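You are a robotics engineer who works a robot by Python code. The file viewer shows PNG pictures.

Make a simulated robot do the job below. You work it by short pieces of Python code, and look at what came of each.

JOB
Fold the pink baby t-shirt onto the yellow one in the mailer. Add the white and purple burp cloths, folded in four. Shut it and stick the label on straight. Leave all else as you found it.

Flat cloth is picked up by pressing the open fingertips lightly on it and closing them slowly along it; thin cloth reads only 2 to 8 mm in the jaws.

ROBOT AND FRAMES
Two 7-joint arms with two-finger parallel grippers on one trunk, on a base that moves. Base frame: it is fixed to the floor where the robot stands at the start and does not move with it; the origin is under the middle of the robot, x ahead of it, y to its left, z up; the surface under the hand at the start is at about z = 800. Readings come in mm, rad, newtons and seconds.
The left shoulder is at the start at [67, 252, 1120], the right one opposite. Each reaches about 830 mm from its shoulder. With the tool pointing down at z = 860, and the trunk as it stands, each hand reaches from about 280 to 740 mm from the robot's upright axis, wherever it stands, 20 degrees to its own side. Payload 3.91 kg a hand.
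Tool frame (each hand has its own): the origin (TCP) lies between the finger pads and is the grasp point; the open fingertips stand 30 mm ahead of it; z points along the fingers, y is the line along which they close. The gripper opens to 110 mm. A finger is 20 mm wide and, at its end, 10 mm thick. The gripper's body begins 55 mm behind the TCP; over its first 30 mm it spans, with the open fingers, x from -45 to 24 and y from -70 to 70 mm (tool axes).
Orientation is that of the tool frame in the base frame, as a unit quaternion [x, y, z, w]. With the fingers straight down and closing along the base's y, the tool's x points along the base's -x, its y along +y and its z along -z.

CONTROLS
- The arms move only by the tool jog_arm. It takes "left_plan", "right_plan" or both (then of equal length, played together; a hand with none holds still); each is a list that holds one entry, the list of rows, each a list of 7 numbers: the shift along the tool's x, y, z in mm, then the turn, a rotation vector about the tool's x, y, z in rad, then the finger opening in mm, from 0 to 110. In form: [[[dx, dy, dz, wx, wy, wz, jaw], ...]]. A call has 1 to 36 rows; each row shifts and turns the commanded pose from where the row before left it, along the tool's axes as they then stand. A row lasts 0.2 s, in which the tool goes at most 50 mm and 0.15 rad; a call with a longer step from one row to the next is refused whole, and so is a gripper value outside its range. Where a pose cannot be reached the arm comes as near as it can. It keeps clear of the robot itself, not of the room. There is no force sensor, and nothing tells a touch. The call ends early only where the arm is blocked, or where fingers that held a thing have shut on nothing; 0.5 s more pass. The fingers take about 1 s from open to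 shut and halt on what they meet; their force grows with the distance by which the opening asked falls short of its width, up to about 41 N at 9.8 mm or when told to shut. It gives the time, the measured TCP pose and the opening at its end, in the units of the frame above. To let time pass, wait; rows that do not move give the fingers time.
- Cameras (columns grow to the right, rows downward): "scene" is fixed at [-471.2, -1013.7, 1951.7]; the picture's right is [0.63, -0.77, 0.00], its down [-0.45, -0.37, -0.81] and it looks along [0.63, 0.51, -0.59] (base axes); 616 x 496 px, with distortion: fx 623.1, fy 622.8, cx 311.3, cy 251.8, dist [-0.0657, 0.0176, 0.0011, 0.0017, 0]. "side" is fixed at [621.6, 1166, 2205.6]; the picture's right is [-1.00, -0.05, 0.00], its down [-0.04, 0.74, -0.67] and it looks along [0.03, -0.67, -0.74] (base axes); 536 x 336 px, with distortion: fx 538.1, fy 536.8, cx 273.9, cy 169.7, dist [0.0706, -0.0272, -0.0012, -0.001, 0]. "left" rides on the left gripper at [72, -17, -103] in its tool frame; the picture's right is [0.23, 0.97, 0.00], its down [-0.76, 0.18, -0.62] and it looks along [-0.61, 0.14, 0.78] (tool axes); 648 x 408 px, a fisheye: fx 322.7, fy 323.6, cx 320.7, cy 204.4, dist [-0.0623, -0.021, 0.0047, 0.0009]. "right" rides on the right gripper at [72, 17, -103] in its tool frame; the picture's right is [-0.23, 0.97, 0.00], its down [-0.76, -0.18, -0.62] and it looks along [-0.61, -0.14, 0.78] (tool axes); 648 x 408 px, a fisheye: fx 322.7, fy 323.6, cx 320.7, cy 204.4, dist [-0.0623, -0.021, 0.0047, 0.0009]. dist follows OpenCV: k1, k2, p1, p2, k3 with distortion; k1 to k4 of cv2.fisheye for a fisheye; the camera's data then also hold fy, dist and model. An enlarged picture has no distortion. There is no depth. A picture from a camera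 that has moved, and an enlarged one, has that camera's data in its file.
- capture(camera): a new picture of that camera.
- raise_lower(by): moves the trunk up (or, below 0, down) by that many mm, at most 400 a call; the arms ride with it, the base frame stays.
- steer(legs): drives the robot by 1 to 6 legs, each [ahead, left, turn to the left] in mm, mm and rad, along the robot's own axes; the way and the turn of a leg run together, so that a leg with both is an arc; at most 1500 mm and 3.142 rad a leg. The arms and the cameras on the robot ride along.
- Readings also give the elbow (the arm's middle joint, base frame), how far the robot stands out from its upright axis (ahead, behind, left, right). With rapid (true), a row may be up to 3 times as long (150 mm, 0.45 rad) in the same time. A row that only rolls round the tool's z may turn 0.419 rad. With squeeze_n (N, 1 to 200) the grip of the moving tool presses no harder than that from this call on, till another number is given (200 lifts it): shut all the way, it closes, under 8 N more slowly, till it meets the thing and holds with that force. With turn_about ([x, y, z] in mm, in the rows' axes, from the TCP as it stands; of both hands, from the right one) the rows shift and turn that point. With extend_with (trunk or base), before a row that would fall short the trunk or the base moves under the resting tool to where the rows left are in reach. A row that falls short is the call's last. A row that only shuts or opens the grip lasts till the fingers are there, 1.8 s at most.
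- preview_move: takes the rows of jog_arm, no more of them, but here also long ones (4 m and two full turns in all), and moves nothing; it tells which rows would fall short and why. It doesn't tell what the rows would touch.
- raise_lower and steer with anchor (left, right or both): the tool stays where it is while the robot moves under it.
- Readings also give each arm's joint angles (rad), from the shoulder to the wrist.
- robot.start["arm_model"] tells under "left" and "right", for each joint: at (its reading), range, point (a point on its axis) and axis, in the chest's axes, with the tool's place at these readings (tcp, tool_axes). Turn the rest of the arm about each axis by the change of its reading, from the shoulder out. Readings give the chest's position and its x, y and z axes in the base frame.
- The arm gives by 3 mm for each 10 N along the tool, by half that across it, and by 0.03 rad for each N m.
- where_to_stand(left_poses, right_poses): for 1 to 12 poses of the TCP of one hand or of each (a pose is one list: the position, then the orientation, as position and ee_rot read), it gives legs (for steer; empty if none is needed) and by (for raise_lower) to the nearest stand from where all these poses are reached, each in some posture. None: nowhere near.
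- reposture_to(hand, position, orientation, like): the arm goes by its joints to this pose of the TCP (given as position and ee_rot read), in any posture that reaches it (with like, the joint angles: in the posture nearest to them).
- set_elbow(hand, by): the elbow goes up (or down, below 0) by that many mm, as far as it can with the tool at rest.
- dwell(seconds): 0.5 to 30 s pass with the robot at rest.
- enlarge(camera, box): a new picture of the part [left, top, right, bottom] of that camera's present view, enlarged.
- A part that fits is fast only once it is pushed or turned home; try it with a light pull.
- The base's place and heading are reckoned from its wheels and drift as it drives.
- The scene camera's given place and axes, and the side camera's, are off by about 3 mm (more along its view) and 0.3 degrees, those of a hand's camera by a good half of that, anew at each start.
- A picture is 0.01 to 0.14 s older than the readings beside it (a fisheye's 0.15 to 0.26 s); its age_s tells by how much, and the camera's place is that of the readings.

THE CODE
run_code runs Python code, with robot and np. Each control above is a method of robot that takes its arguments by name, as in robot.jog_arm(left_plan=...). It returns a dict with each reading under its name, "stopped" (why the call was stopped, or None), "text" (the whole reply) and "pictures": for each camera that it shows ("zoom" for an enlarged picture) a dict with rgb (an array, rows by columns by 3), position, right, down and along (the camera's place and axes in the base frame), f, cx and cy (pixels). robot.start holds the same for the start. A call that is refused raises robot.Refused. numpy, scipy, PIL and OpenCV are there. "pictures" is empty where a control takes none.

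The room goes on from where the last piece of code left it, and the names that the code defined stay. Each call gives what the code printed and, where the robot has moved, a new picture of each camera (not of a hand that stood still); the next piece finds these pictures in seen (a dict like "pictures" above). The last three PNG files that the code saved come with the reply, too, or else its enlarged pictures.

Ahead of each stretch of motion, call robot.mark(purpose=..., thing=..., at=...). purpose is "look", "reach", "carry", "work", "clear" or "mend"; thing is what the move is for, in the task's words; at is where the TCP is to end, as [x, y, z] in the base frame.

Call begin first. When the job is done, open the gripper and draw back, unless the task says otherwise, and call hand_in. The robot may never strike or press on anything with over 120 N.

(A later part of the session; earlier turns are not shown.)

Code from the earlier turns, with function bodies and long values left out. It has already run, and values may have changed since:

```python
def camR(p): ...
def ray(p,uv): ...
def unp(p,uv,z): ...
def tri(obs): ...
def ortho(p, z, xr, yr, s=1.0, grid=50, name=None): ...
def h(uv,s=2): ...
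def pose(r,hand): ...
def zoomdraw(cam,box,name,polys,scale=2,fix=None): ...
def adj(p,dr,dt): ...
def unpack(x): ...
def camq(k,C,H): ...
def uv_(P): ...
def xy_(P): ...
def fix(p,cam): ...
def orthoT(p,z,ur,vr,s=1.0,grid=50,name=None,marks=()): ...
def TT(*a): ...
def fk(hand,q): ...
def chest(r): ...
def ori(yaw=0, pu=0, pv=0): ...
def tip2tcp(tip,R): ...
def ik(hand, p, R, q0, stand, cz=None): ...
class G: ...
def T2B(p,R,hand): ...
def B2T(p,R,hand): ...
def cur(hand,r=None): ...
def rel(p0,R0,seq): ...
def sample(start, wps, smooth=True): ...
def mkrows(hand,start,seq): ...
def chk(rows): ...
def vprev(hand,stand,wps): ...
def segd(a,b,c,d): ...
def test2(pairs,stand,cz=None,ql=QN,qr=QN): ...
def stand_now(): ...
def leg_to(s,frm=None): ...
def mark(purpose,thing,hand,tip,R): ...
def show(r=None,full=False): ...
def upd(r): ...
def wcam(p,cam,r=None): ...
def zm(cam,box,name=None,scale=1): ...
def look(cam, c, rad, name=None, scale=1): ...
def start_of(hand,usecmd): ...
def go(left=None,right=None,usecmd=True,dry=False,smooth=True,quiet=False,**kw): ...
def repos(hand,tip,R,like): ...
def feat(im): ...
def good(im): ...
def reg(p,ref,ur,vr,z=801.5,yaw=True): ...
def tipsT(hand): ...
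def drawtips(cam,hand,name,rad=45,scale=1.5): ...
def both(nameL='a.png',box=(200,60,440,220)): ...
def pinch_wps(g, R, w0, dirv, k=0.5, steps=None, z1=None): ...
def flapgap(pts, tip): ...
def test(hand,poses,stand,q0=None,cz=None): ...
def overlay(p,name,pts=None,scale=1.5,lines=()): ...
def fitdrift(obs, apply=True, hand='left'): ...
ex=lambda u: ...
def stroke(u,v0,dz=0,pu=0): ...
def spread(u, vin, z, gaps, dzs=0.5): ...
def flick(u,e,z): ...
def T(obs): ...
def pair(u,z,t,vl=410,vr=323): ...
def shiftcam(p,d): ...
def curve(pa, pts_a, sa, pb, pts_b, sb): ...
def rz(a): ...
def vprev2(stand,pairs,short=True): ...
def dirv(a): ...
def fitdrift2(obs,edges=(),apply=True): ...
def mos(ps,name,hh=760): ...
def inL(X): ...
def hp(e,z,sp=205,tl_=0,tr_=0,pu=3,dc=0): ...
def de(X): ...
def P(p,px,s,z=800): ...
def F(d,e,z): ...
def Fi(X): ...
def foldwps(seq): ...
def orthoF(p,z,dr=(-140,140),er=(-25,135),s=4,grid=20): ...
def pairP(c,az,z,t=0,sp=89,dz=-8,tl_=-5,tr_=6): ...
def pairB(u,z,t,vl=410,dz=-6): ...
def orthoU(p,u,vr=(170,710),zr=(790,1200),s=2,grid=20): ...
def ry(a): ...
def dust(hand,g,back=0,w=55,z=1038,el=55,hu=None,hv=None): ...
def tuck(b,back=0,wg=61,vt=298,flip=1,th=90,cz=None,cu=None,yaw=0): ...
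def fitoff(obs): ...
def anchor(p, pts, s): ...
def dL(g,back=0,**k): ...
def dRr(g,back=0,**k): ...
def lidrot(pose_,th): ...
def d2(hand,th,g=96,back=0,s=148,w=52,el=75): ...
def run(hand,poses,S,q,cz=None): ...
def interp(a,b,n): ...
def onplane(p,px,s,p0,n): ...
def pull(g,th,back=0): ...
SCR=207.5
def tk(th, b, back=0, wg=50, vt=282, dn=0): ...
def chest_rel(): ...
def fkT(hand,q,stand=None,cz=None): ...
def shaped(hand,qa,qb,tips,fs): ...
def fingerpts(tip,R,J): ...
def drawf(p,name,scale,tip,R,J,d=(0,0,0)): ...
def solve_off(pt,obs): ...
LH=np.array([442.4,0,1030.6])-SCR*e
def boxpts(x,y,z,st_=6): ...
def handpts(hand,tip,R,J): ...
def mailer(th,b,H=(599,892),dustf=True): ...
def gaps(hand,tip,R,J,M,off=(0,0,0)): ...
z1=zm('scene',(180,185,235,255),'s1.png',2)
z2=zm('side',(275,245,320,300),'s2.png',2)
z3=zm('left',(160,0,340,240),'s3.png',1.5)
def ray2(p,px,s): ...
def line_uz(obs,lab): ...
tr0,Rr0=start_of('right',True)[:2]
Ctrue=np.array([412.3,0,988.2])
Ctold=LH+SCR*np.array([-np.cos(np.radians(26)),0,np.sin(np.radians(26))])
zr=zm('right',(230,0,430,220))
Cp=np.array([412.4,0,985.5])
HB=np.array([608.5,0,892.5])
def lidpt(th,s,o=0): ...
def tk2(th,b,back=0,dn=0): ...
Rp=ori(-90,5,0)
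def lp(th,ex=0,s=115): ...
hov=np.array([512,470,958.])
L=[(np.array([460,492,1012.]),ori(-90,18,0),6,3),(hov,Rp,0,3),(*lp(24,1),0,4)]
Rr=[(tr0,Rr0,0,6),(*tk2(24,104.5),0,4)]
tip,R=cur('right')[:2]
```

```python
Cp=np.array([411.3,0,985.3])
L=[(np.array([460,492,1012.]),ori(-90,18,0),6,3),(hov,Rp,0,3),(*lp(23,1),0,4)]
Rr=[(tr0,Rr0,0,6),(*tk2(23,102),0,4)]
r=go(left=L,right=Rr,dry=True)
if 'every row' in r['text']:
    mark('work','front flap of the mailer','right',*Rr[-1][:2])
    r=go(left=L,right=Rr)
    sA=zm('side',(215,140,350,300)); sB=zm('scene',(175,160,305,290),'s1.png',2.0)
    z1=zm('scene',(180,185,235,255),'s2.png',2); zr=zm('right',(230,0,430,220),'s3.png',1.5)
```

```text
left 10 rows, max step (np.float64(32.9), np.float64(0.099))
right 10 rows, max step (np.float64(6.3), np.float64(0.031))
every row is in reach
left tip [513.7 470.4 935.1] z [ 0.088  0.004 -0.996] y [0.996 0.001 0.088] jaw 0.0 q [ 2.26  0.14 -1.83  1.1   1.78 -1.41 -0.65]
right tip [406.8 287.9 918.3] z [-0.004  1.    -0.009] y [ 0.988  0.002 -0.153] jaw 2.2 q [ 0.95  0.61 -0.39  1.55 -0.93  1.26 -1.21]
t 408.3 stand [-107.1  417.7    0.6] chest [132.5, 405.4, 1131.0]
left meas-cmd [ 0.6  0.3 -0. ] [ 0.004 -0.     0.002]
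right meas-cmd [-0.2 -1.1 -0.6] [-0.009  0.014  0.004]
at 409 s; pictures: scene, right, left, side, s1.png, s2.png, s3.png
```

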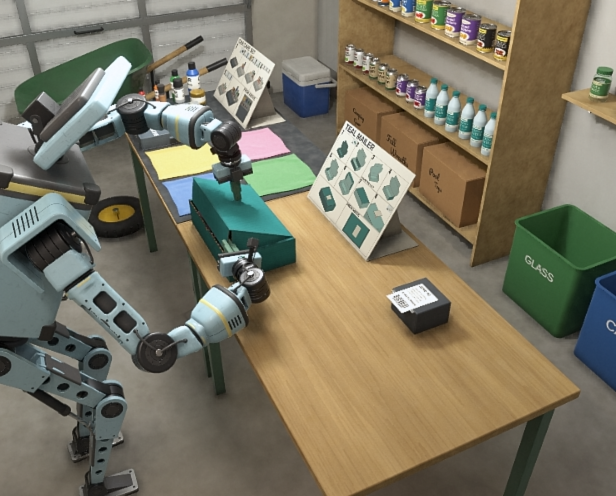

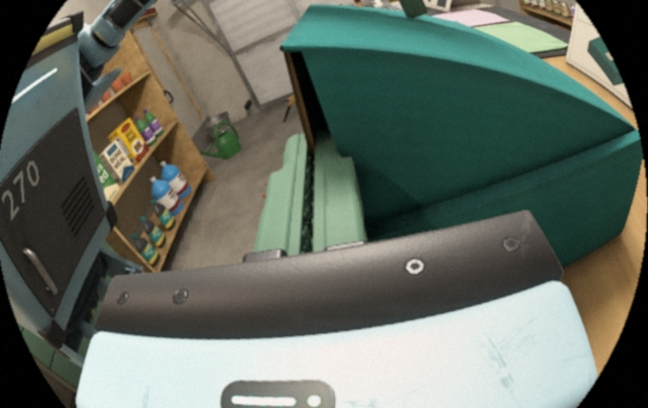

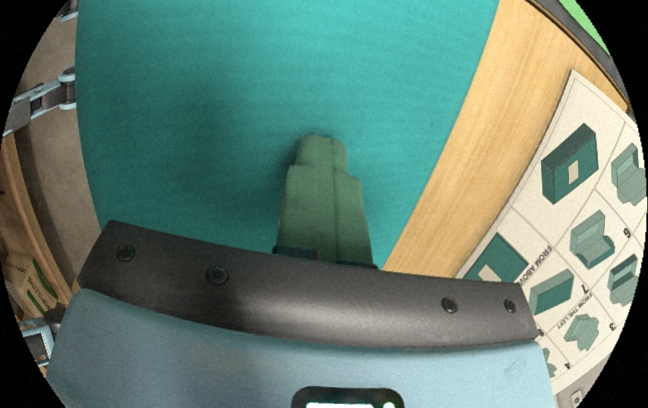

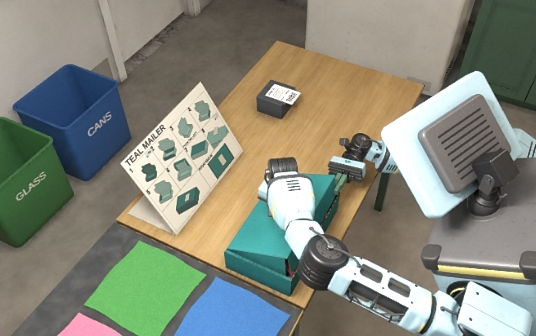

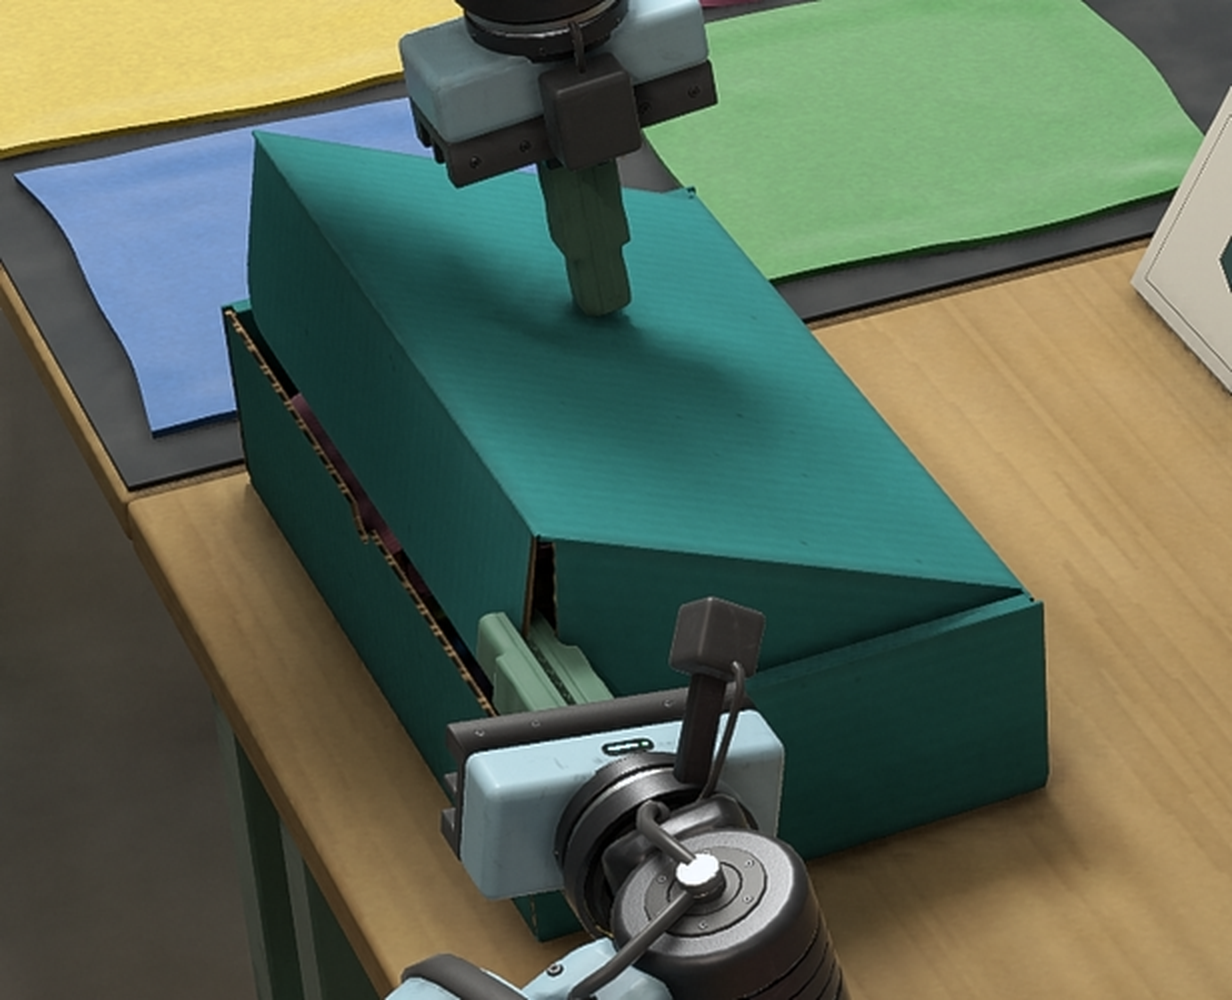

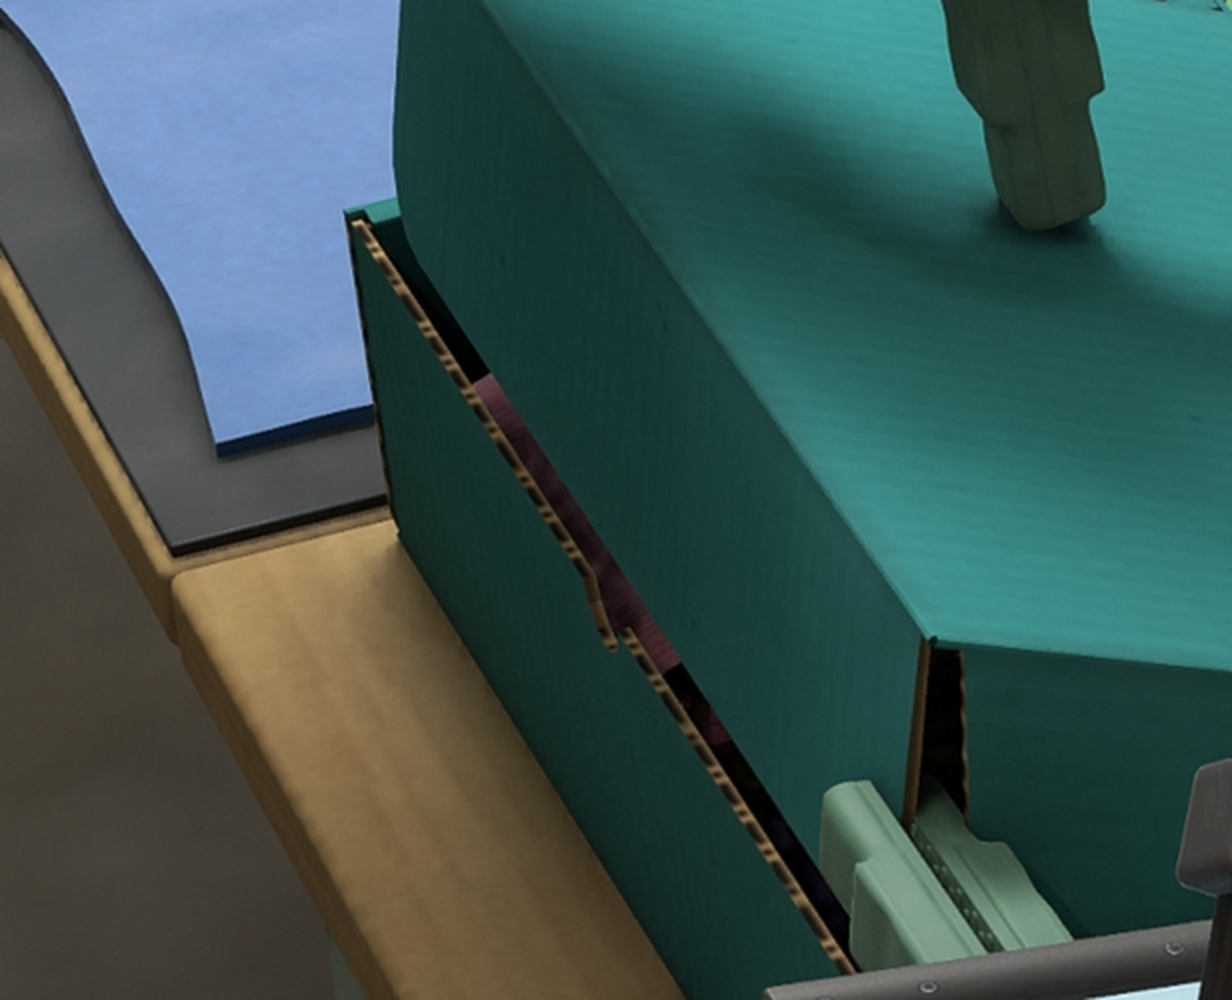

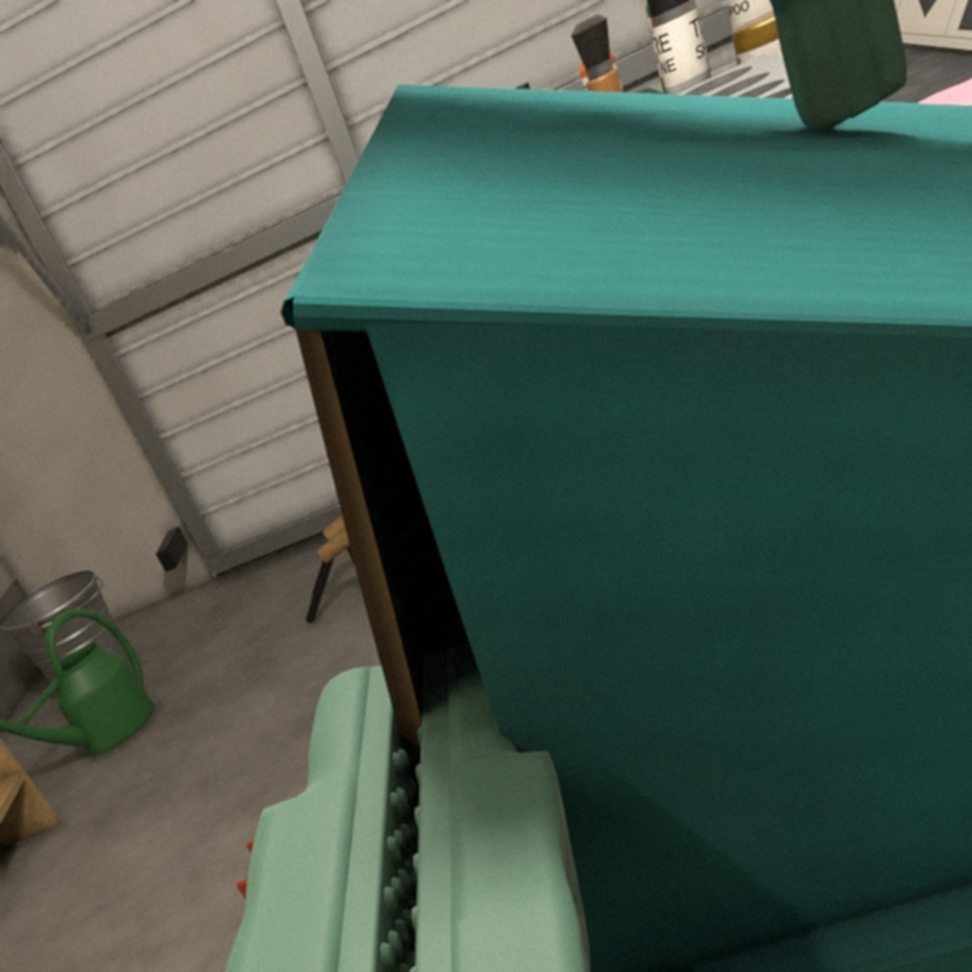

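```python
for lab,pxs in(('tuck',((492,375),(680,662),(845,912))),('wall',((367,225),(475,388),(668,683),(855,968)))):
    for px in pxs: print(lab,P(z1,px,2,890).round(1))
sA=zm('side',(215,140,350,300),'s1.png',2.6)
z2=zm('side',(275,245,320,300),'s2.png',2)
for n,px,z in(('b_br',(1043,603),890),('b_br0',(1048,787),799),('b_fr0',(538,941),799),('b_fl0',(250,487),799),('b_fl',(222,308),890),('b_bl',(692,187),890)): print(n,P(sB,px,2,z).round(1))
```

```text
tuck [399.8 537.8 890. ]
tuck [401.6 411.2 890. ]
tuck [403.1 310.1 890. ]
wall [393.4 611.7 890. ]
wall [394.8 534.3 890. ]
wall [396.8 404.8 890. ]
wall [398.6 290.9 890. ]
b_br [613.2 266.8 890. ]
b_br0 [614.2 268.5 799. ]
b_fr0 [398.3 265.5 799. ]
b_fl0 [391.4 617.6 799. ]
b_fl [390.4 618.5 890. ]
b_bl [606.8 626.1 890. ]
at 409 s; pictures: s1.png, s2.png
```

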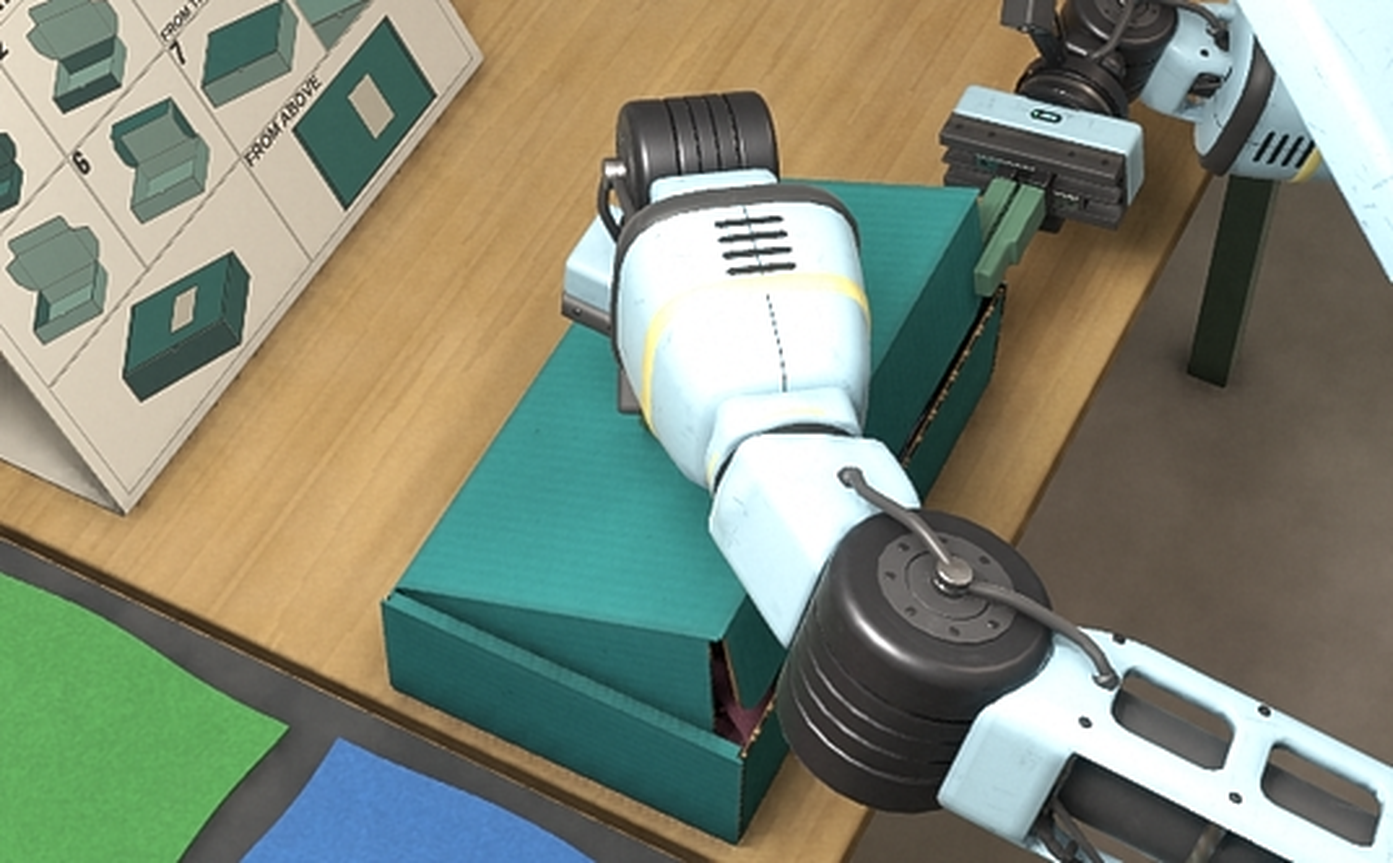

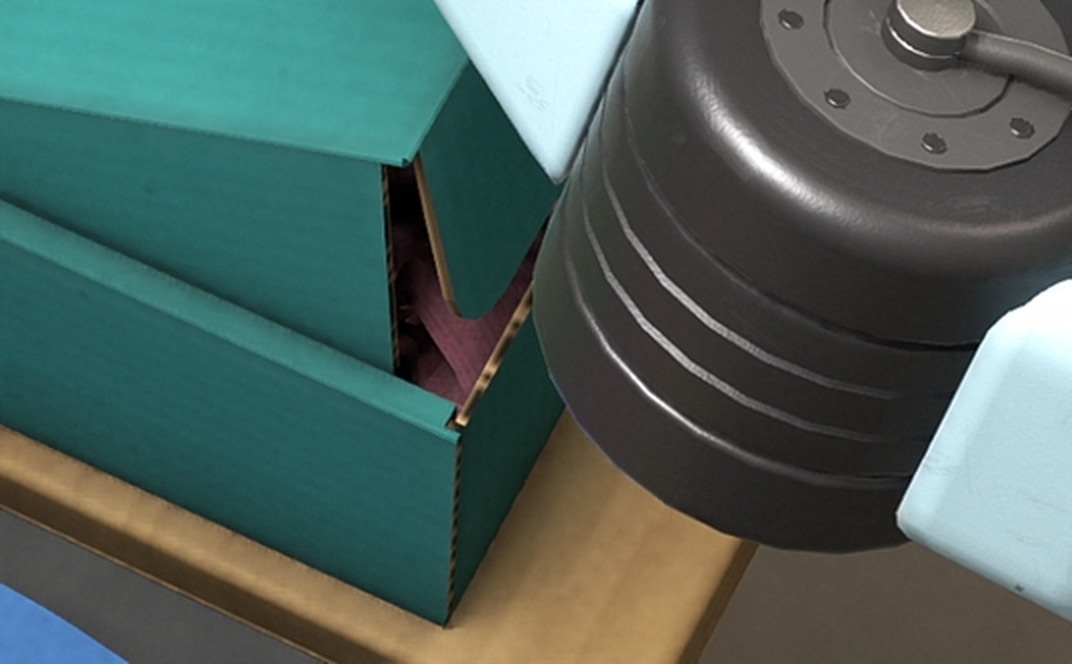

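```python
seq=[(22,102),(20.7,102),(19.4,101.5),(18.5,100.3),(18,99.6)]
L=[(*lp(a,1.3),0,1) for a,b in seq]; Rr=[(*tk2(a,b),0,1) for a,b in seq]
mark('work','front flap of the mailer','right',*Rr[-1][:2])
r=go(left=L,right=Rr)
sA=zm('side',(215,140,350,300),'s1.png',2.6)
z1=zm('scene',(180,185,240,260),'s2.png',2); zr=zm('right',(230,0,430,220),'s3.png',1.3)
```

```text
left tip [509.9 470.1 926. ] z [ 0.086  0.002 -0.996] y [0.996 0.001 0.086] jaw 0.0 q [ 2.25  0.15 -1.83  1.13  1.77 -1.4  -0.63]
right tip [403.9 288.1 901.7] z [-0.002  1.    -0.008] y [ 0.995  0.001 -0.099] jaw 1.9 q [ 0.92  0.59 -0.39  1.53 -0.94  1.27 -1.3 ]
t 409.9 stand [-107.   417.6    0.6] chest [132.5, 405.3, 1131.0]
left meas-cmd [0.3 0.  0.5] [0.002 0.001 0.002]
right meas-cmd [ 0.8 -0.9  0.1] [-0.008  0.005  0.002]
at 410 s; pictures: scene, right, left, side, s1.png, s2.png, s3.png
```

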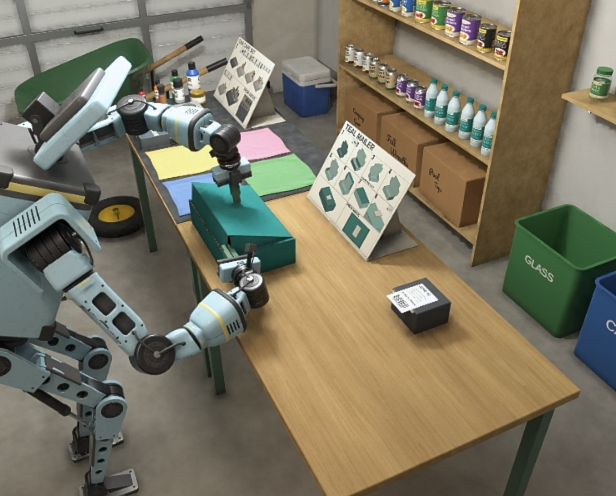

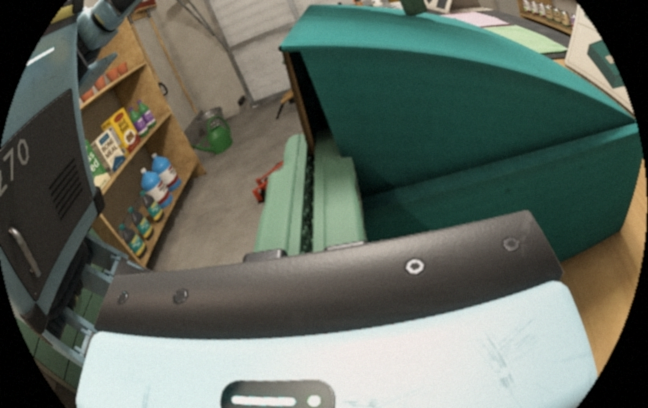

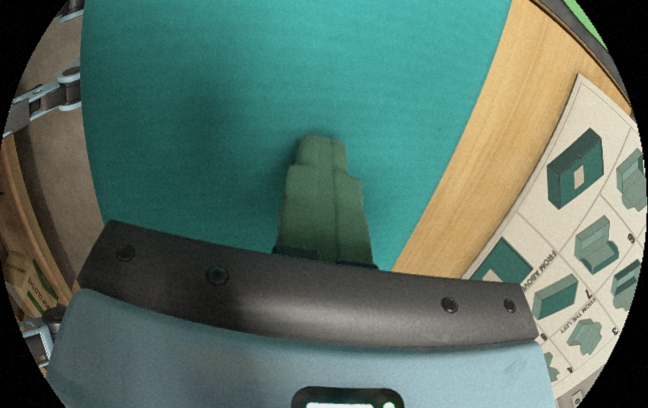

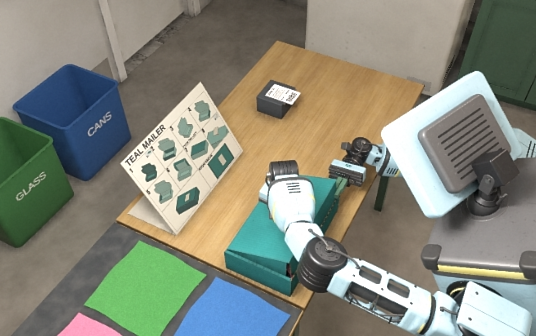

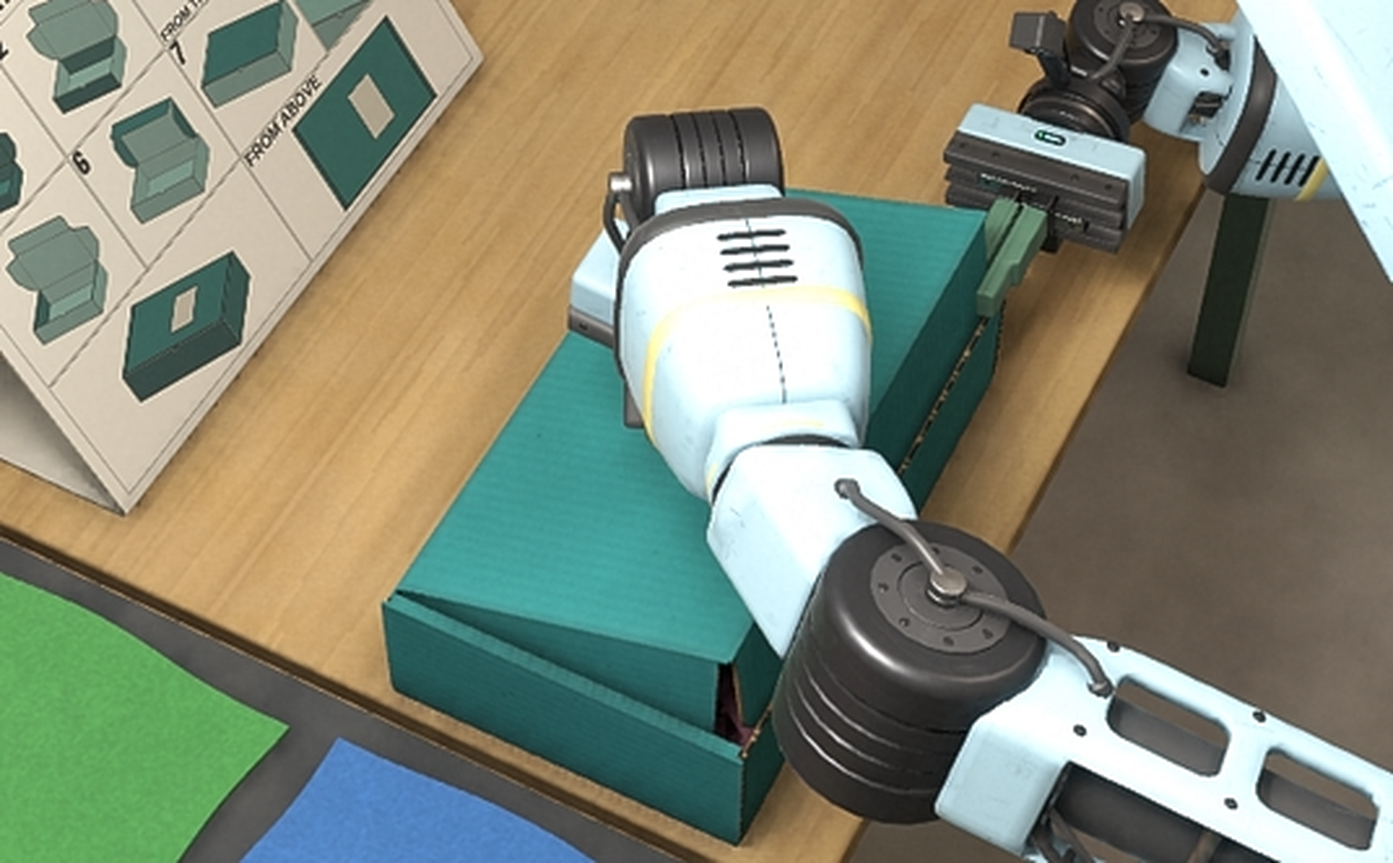

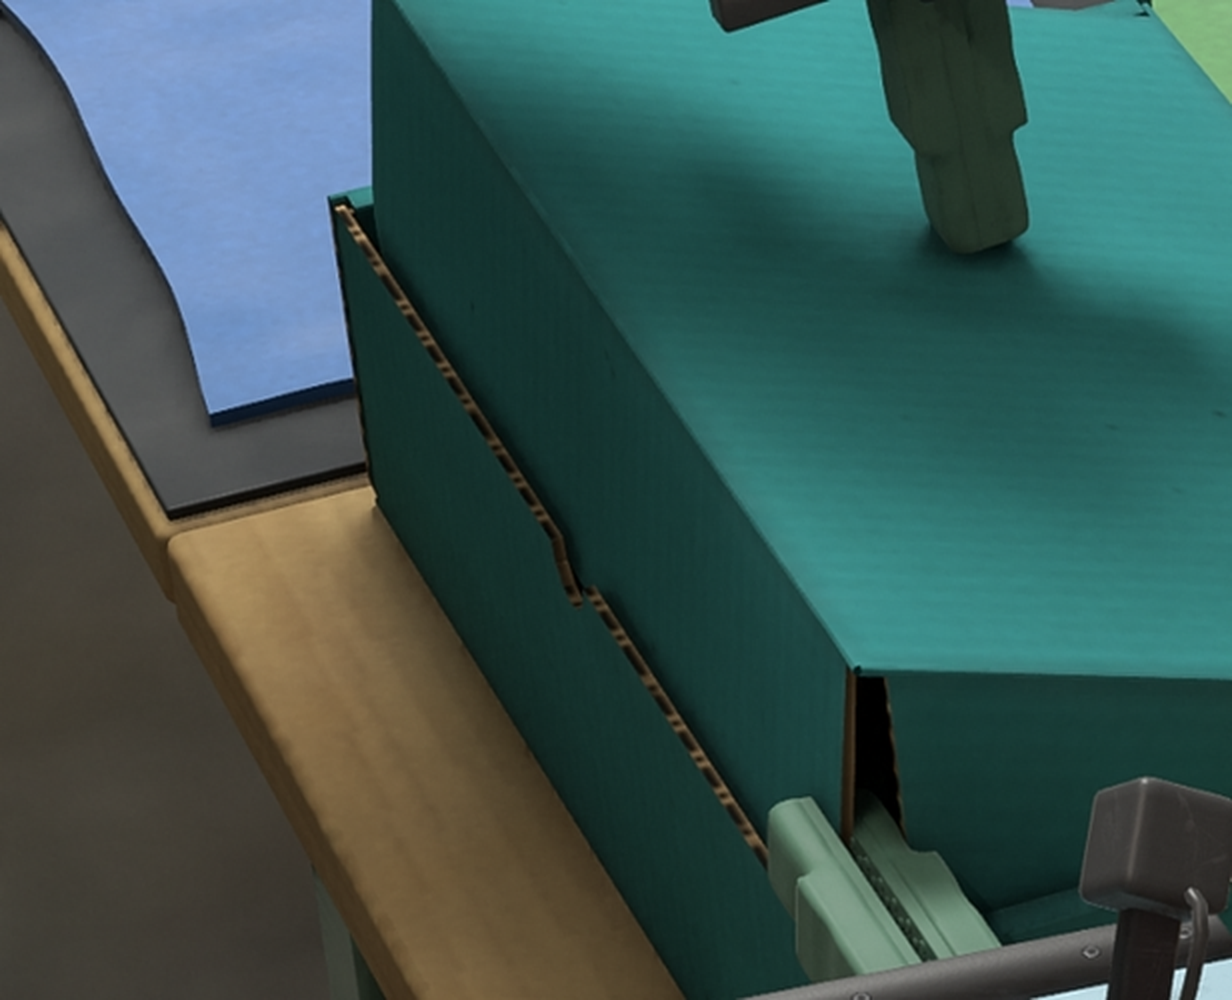

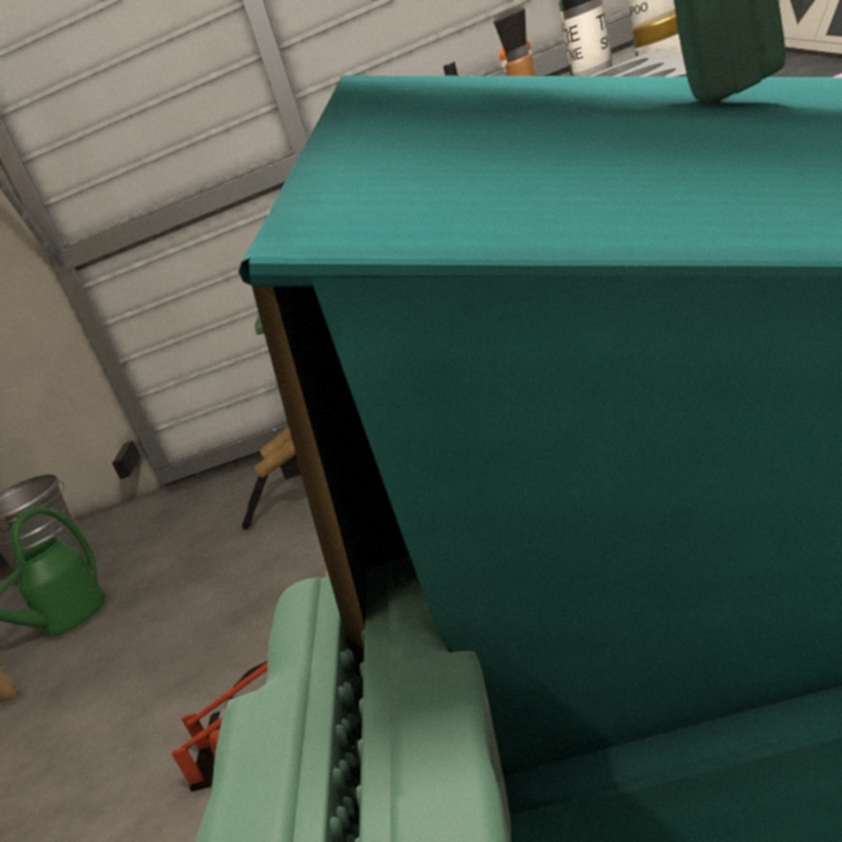

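```python
ta,Ra=tk2(18,99.6,dn=-2.6); tb,_=tk2(18,99.6,back=42,dn=-3); ta=ta+[0,0,.7]; tb=tb+[0,0,2]
print(ta,tb)
mark('clear','front flap of the mailer','right',tb,Ra)
r=go(right=[(ta,Ra,8,2),(tb,Ra,8,3)],smooth=False,quiet=True)
z0=zm('scene',(180,185,240,260),'s1.png',1.3)
print(r['stopped'],cur('right')[0].round(1),r['right_grip_width'])
```

```text
[400.5087 289.     902.7313] [400.1105 247.     904.069 ]
None [400.1 246.  904.2] 7.9
at 412 s; pictures: scene, right, side, s1.png
```

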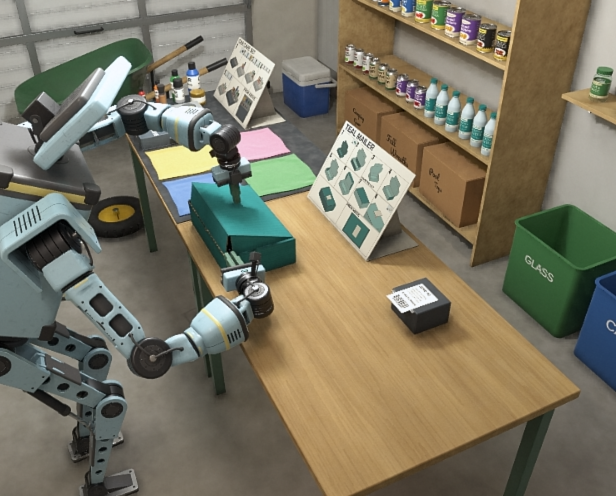

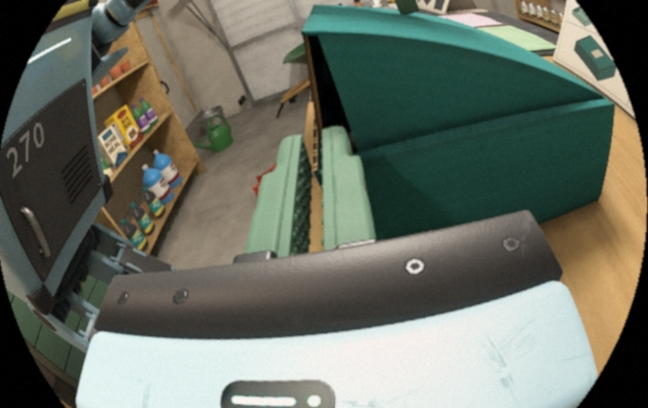

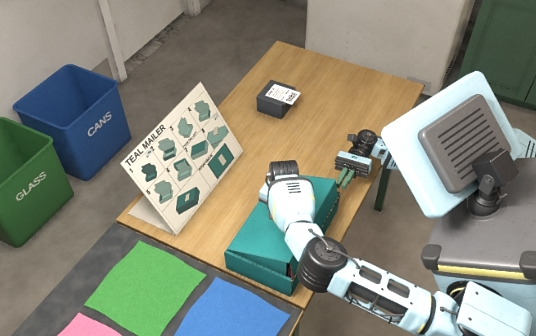

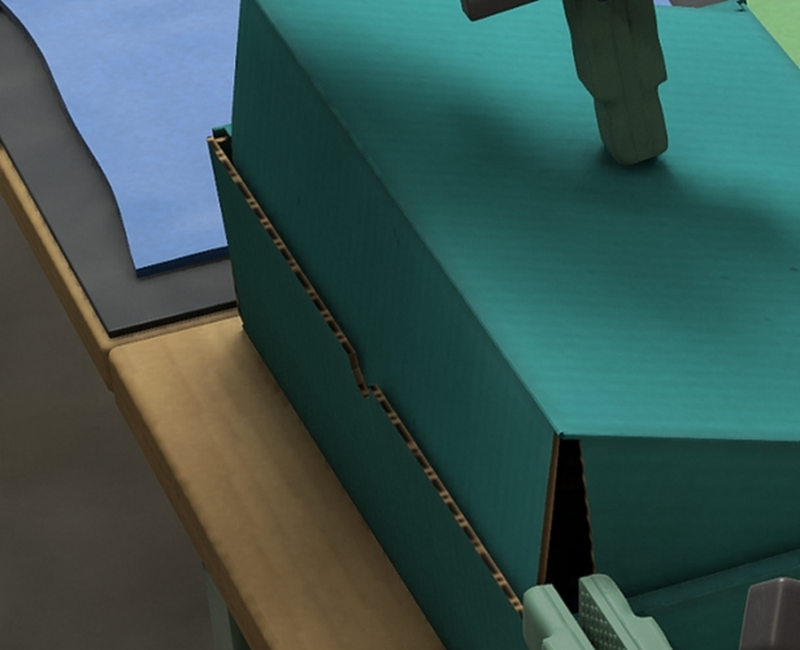

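```python
def lp2(th,ex=0,s=115): q=lidpt(th,s,1.3); return np.array([q[0]+10,470,q[2]-2.5-ex]),Rp
L=[(*lp2(a,1.3),0,1) for a in(16,13,10,7.5,5,3,1.5,0.3)]
print(L[-1][0])
mark('work','lid of the mailer','left',*L[-1][:2])
r=go(left=L)
sA=zm('side',(215,140,350,300),'s1.png',2.6); sB=zm('scene',(175,160,305,290),'s2.png',2.0); zr=zm('right',(260,20,620,240),'s3.png',2)
```

```text
[503.5084 470.     890.6021]
left tip [503.3 469.9 892.1] z [ 0.084  0.001 -0.996] y [0.996 0.001 0.084] jaw 0.0 q [ 2.2   0.16 -1.84  1.17  1.72 -1.35 -0.6 ]
right tip [399.6 246.6 904.4] z [-0.004  1.    -0.004] y [ 0.996  0.003 -0.091] jaw 7.9 q [ 0.9   0.65 -0.33  1.5  -0.88  1.35 -1.33]
t 413.4 stand [-107.   417.7    0.6] chest [132.1, 405.7, 1131.0]
left meas-cmd [-0.1 -0.1  1.5] [0.001 0.003 0.002]
at 413 s; pictures: scene, left, side, s1.png, s2.png, s3.png
```

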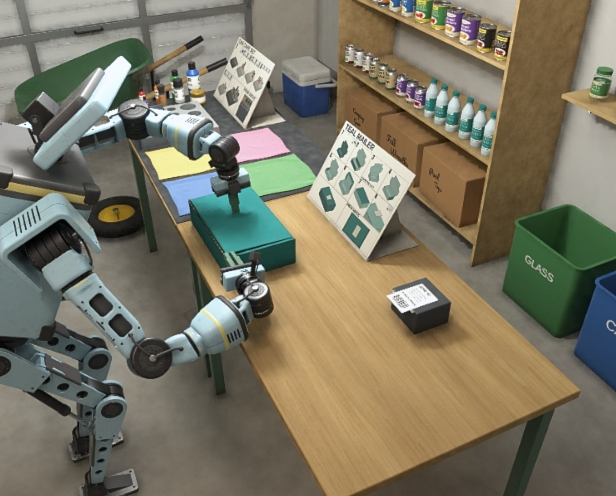

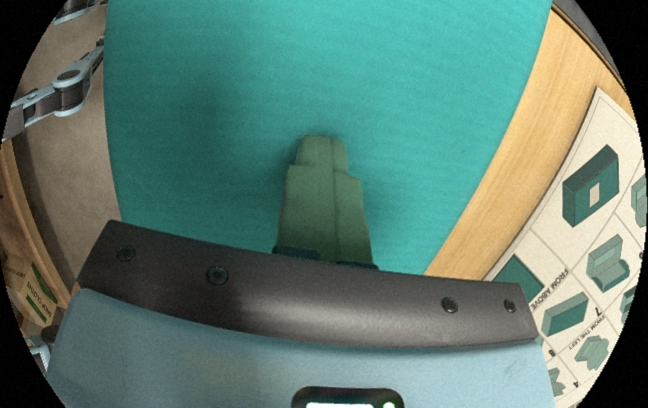

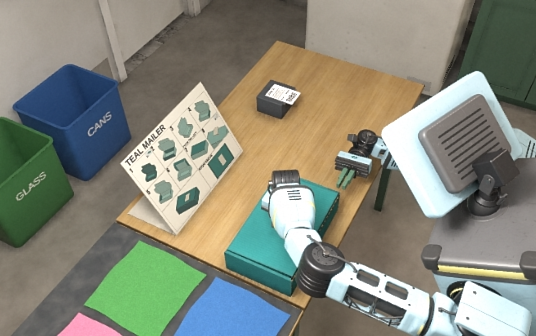

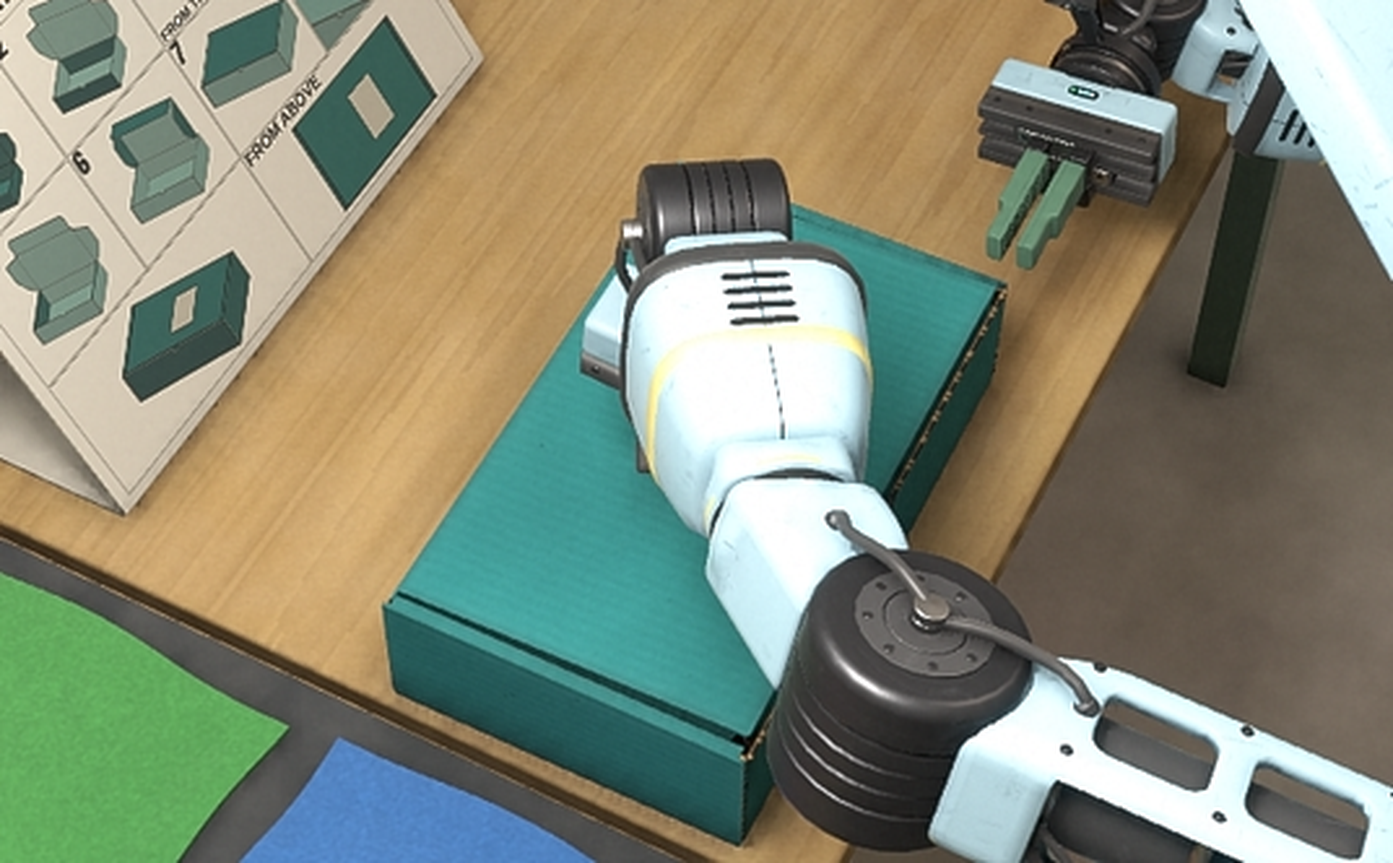

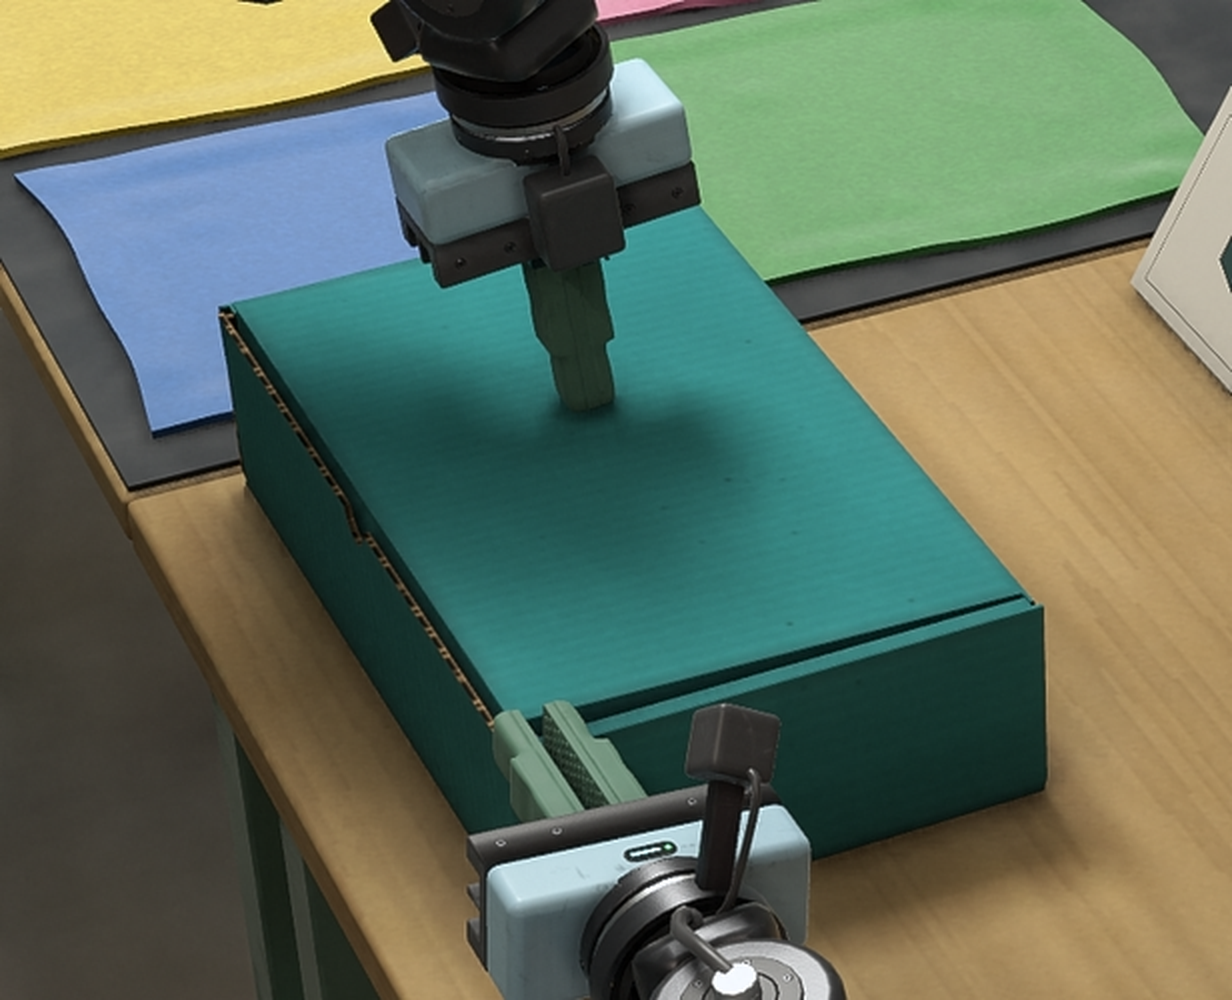

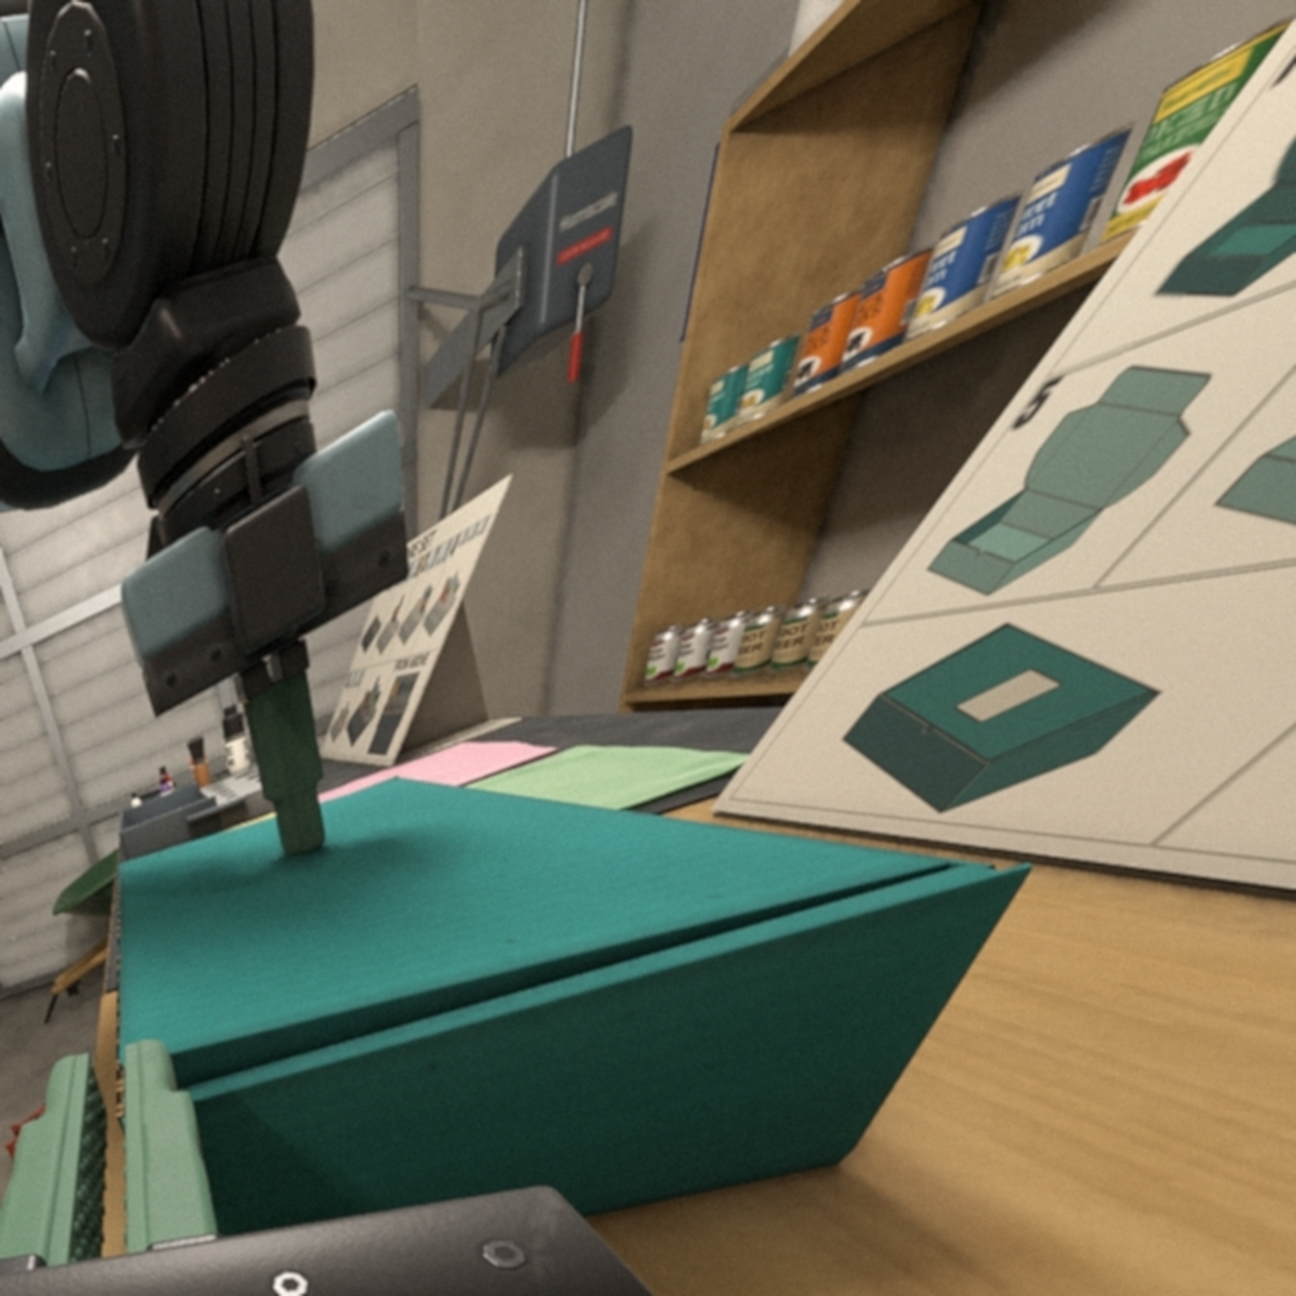

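```python
print('wall outer',[P(zr,px,2,887.7).round(1) for px in((1028,866),(600,984),(195,1101))])
print('wall inner',[P(zr,px,2,887.7).round(1) for px in((965,867),(600,971),(190,1087))])
wi=[P(zr,px,2,887.7) for px in((965,867),(190,1087))]
dv=wi[0]-wi[1]; nv=np.array([-dv[1],dv[0],0]); nv/=np.linalg.norm(nv)
for gap in(1,3):
    print('lid edge',gap,[onplane(zr,px,2,wi[1]+gap*nv,nv).round(1) for px in((950,864),(600,944),(178,1047))])
z1=zm('scene',(205,232,245,262),'s1.png',1.6); z2=zm('side',(278,258,305,292),'s2.png',2); z3=zm('scene',(182,192,215,228),'s3.png',1.6)
```

```text
wall outer [array([611.4, 255.6, 887.7]), array([525.1, 255.9, 887.7]), array([417.4, 253.5, 887.7])]
wall inner [array([606.9, 262.8, 887.7]), array([528.9, 262.3, 887.7]), array([416.7, 262.1, 887.7])]
lid edge 1 [array([604.3, 263.8, 889. ]), array([528.3, 263.5, 894.8]), array([416.5, 263.1, 901.2])]
lid edge 3 [array([606.7, 265.8, 887.9]), array([529.8, 265.5, 893.7]), array([416.4, 265.1, 900.3])]
at 413 s; pictures: s1.png, s2.png, s3.png
```

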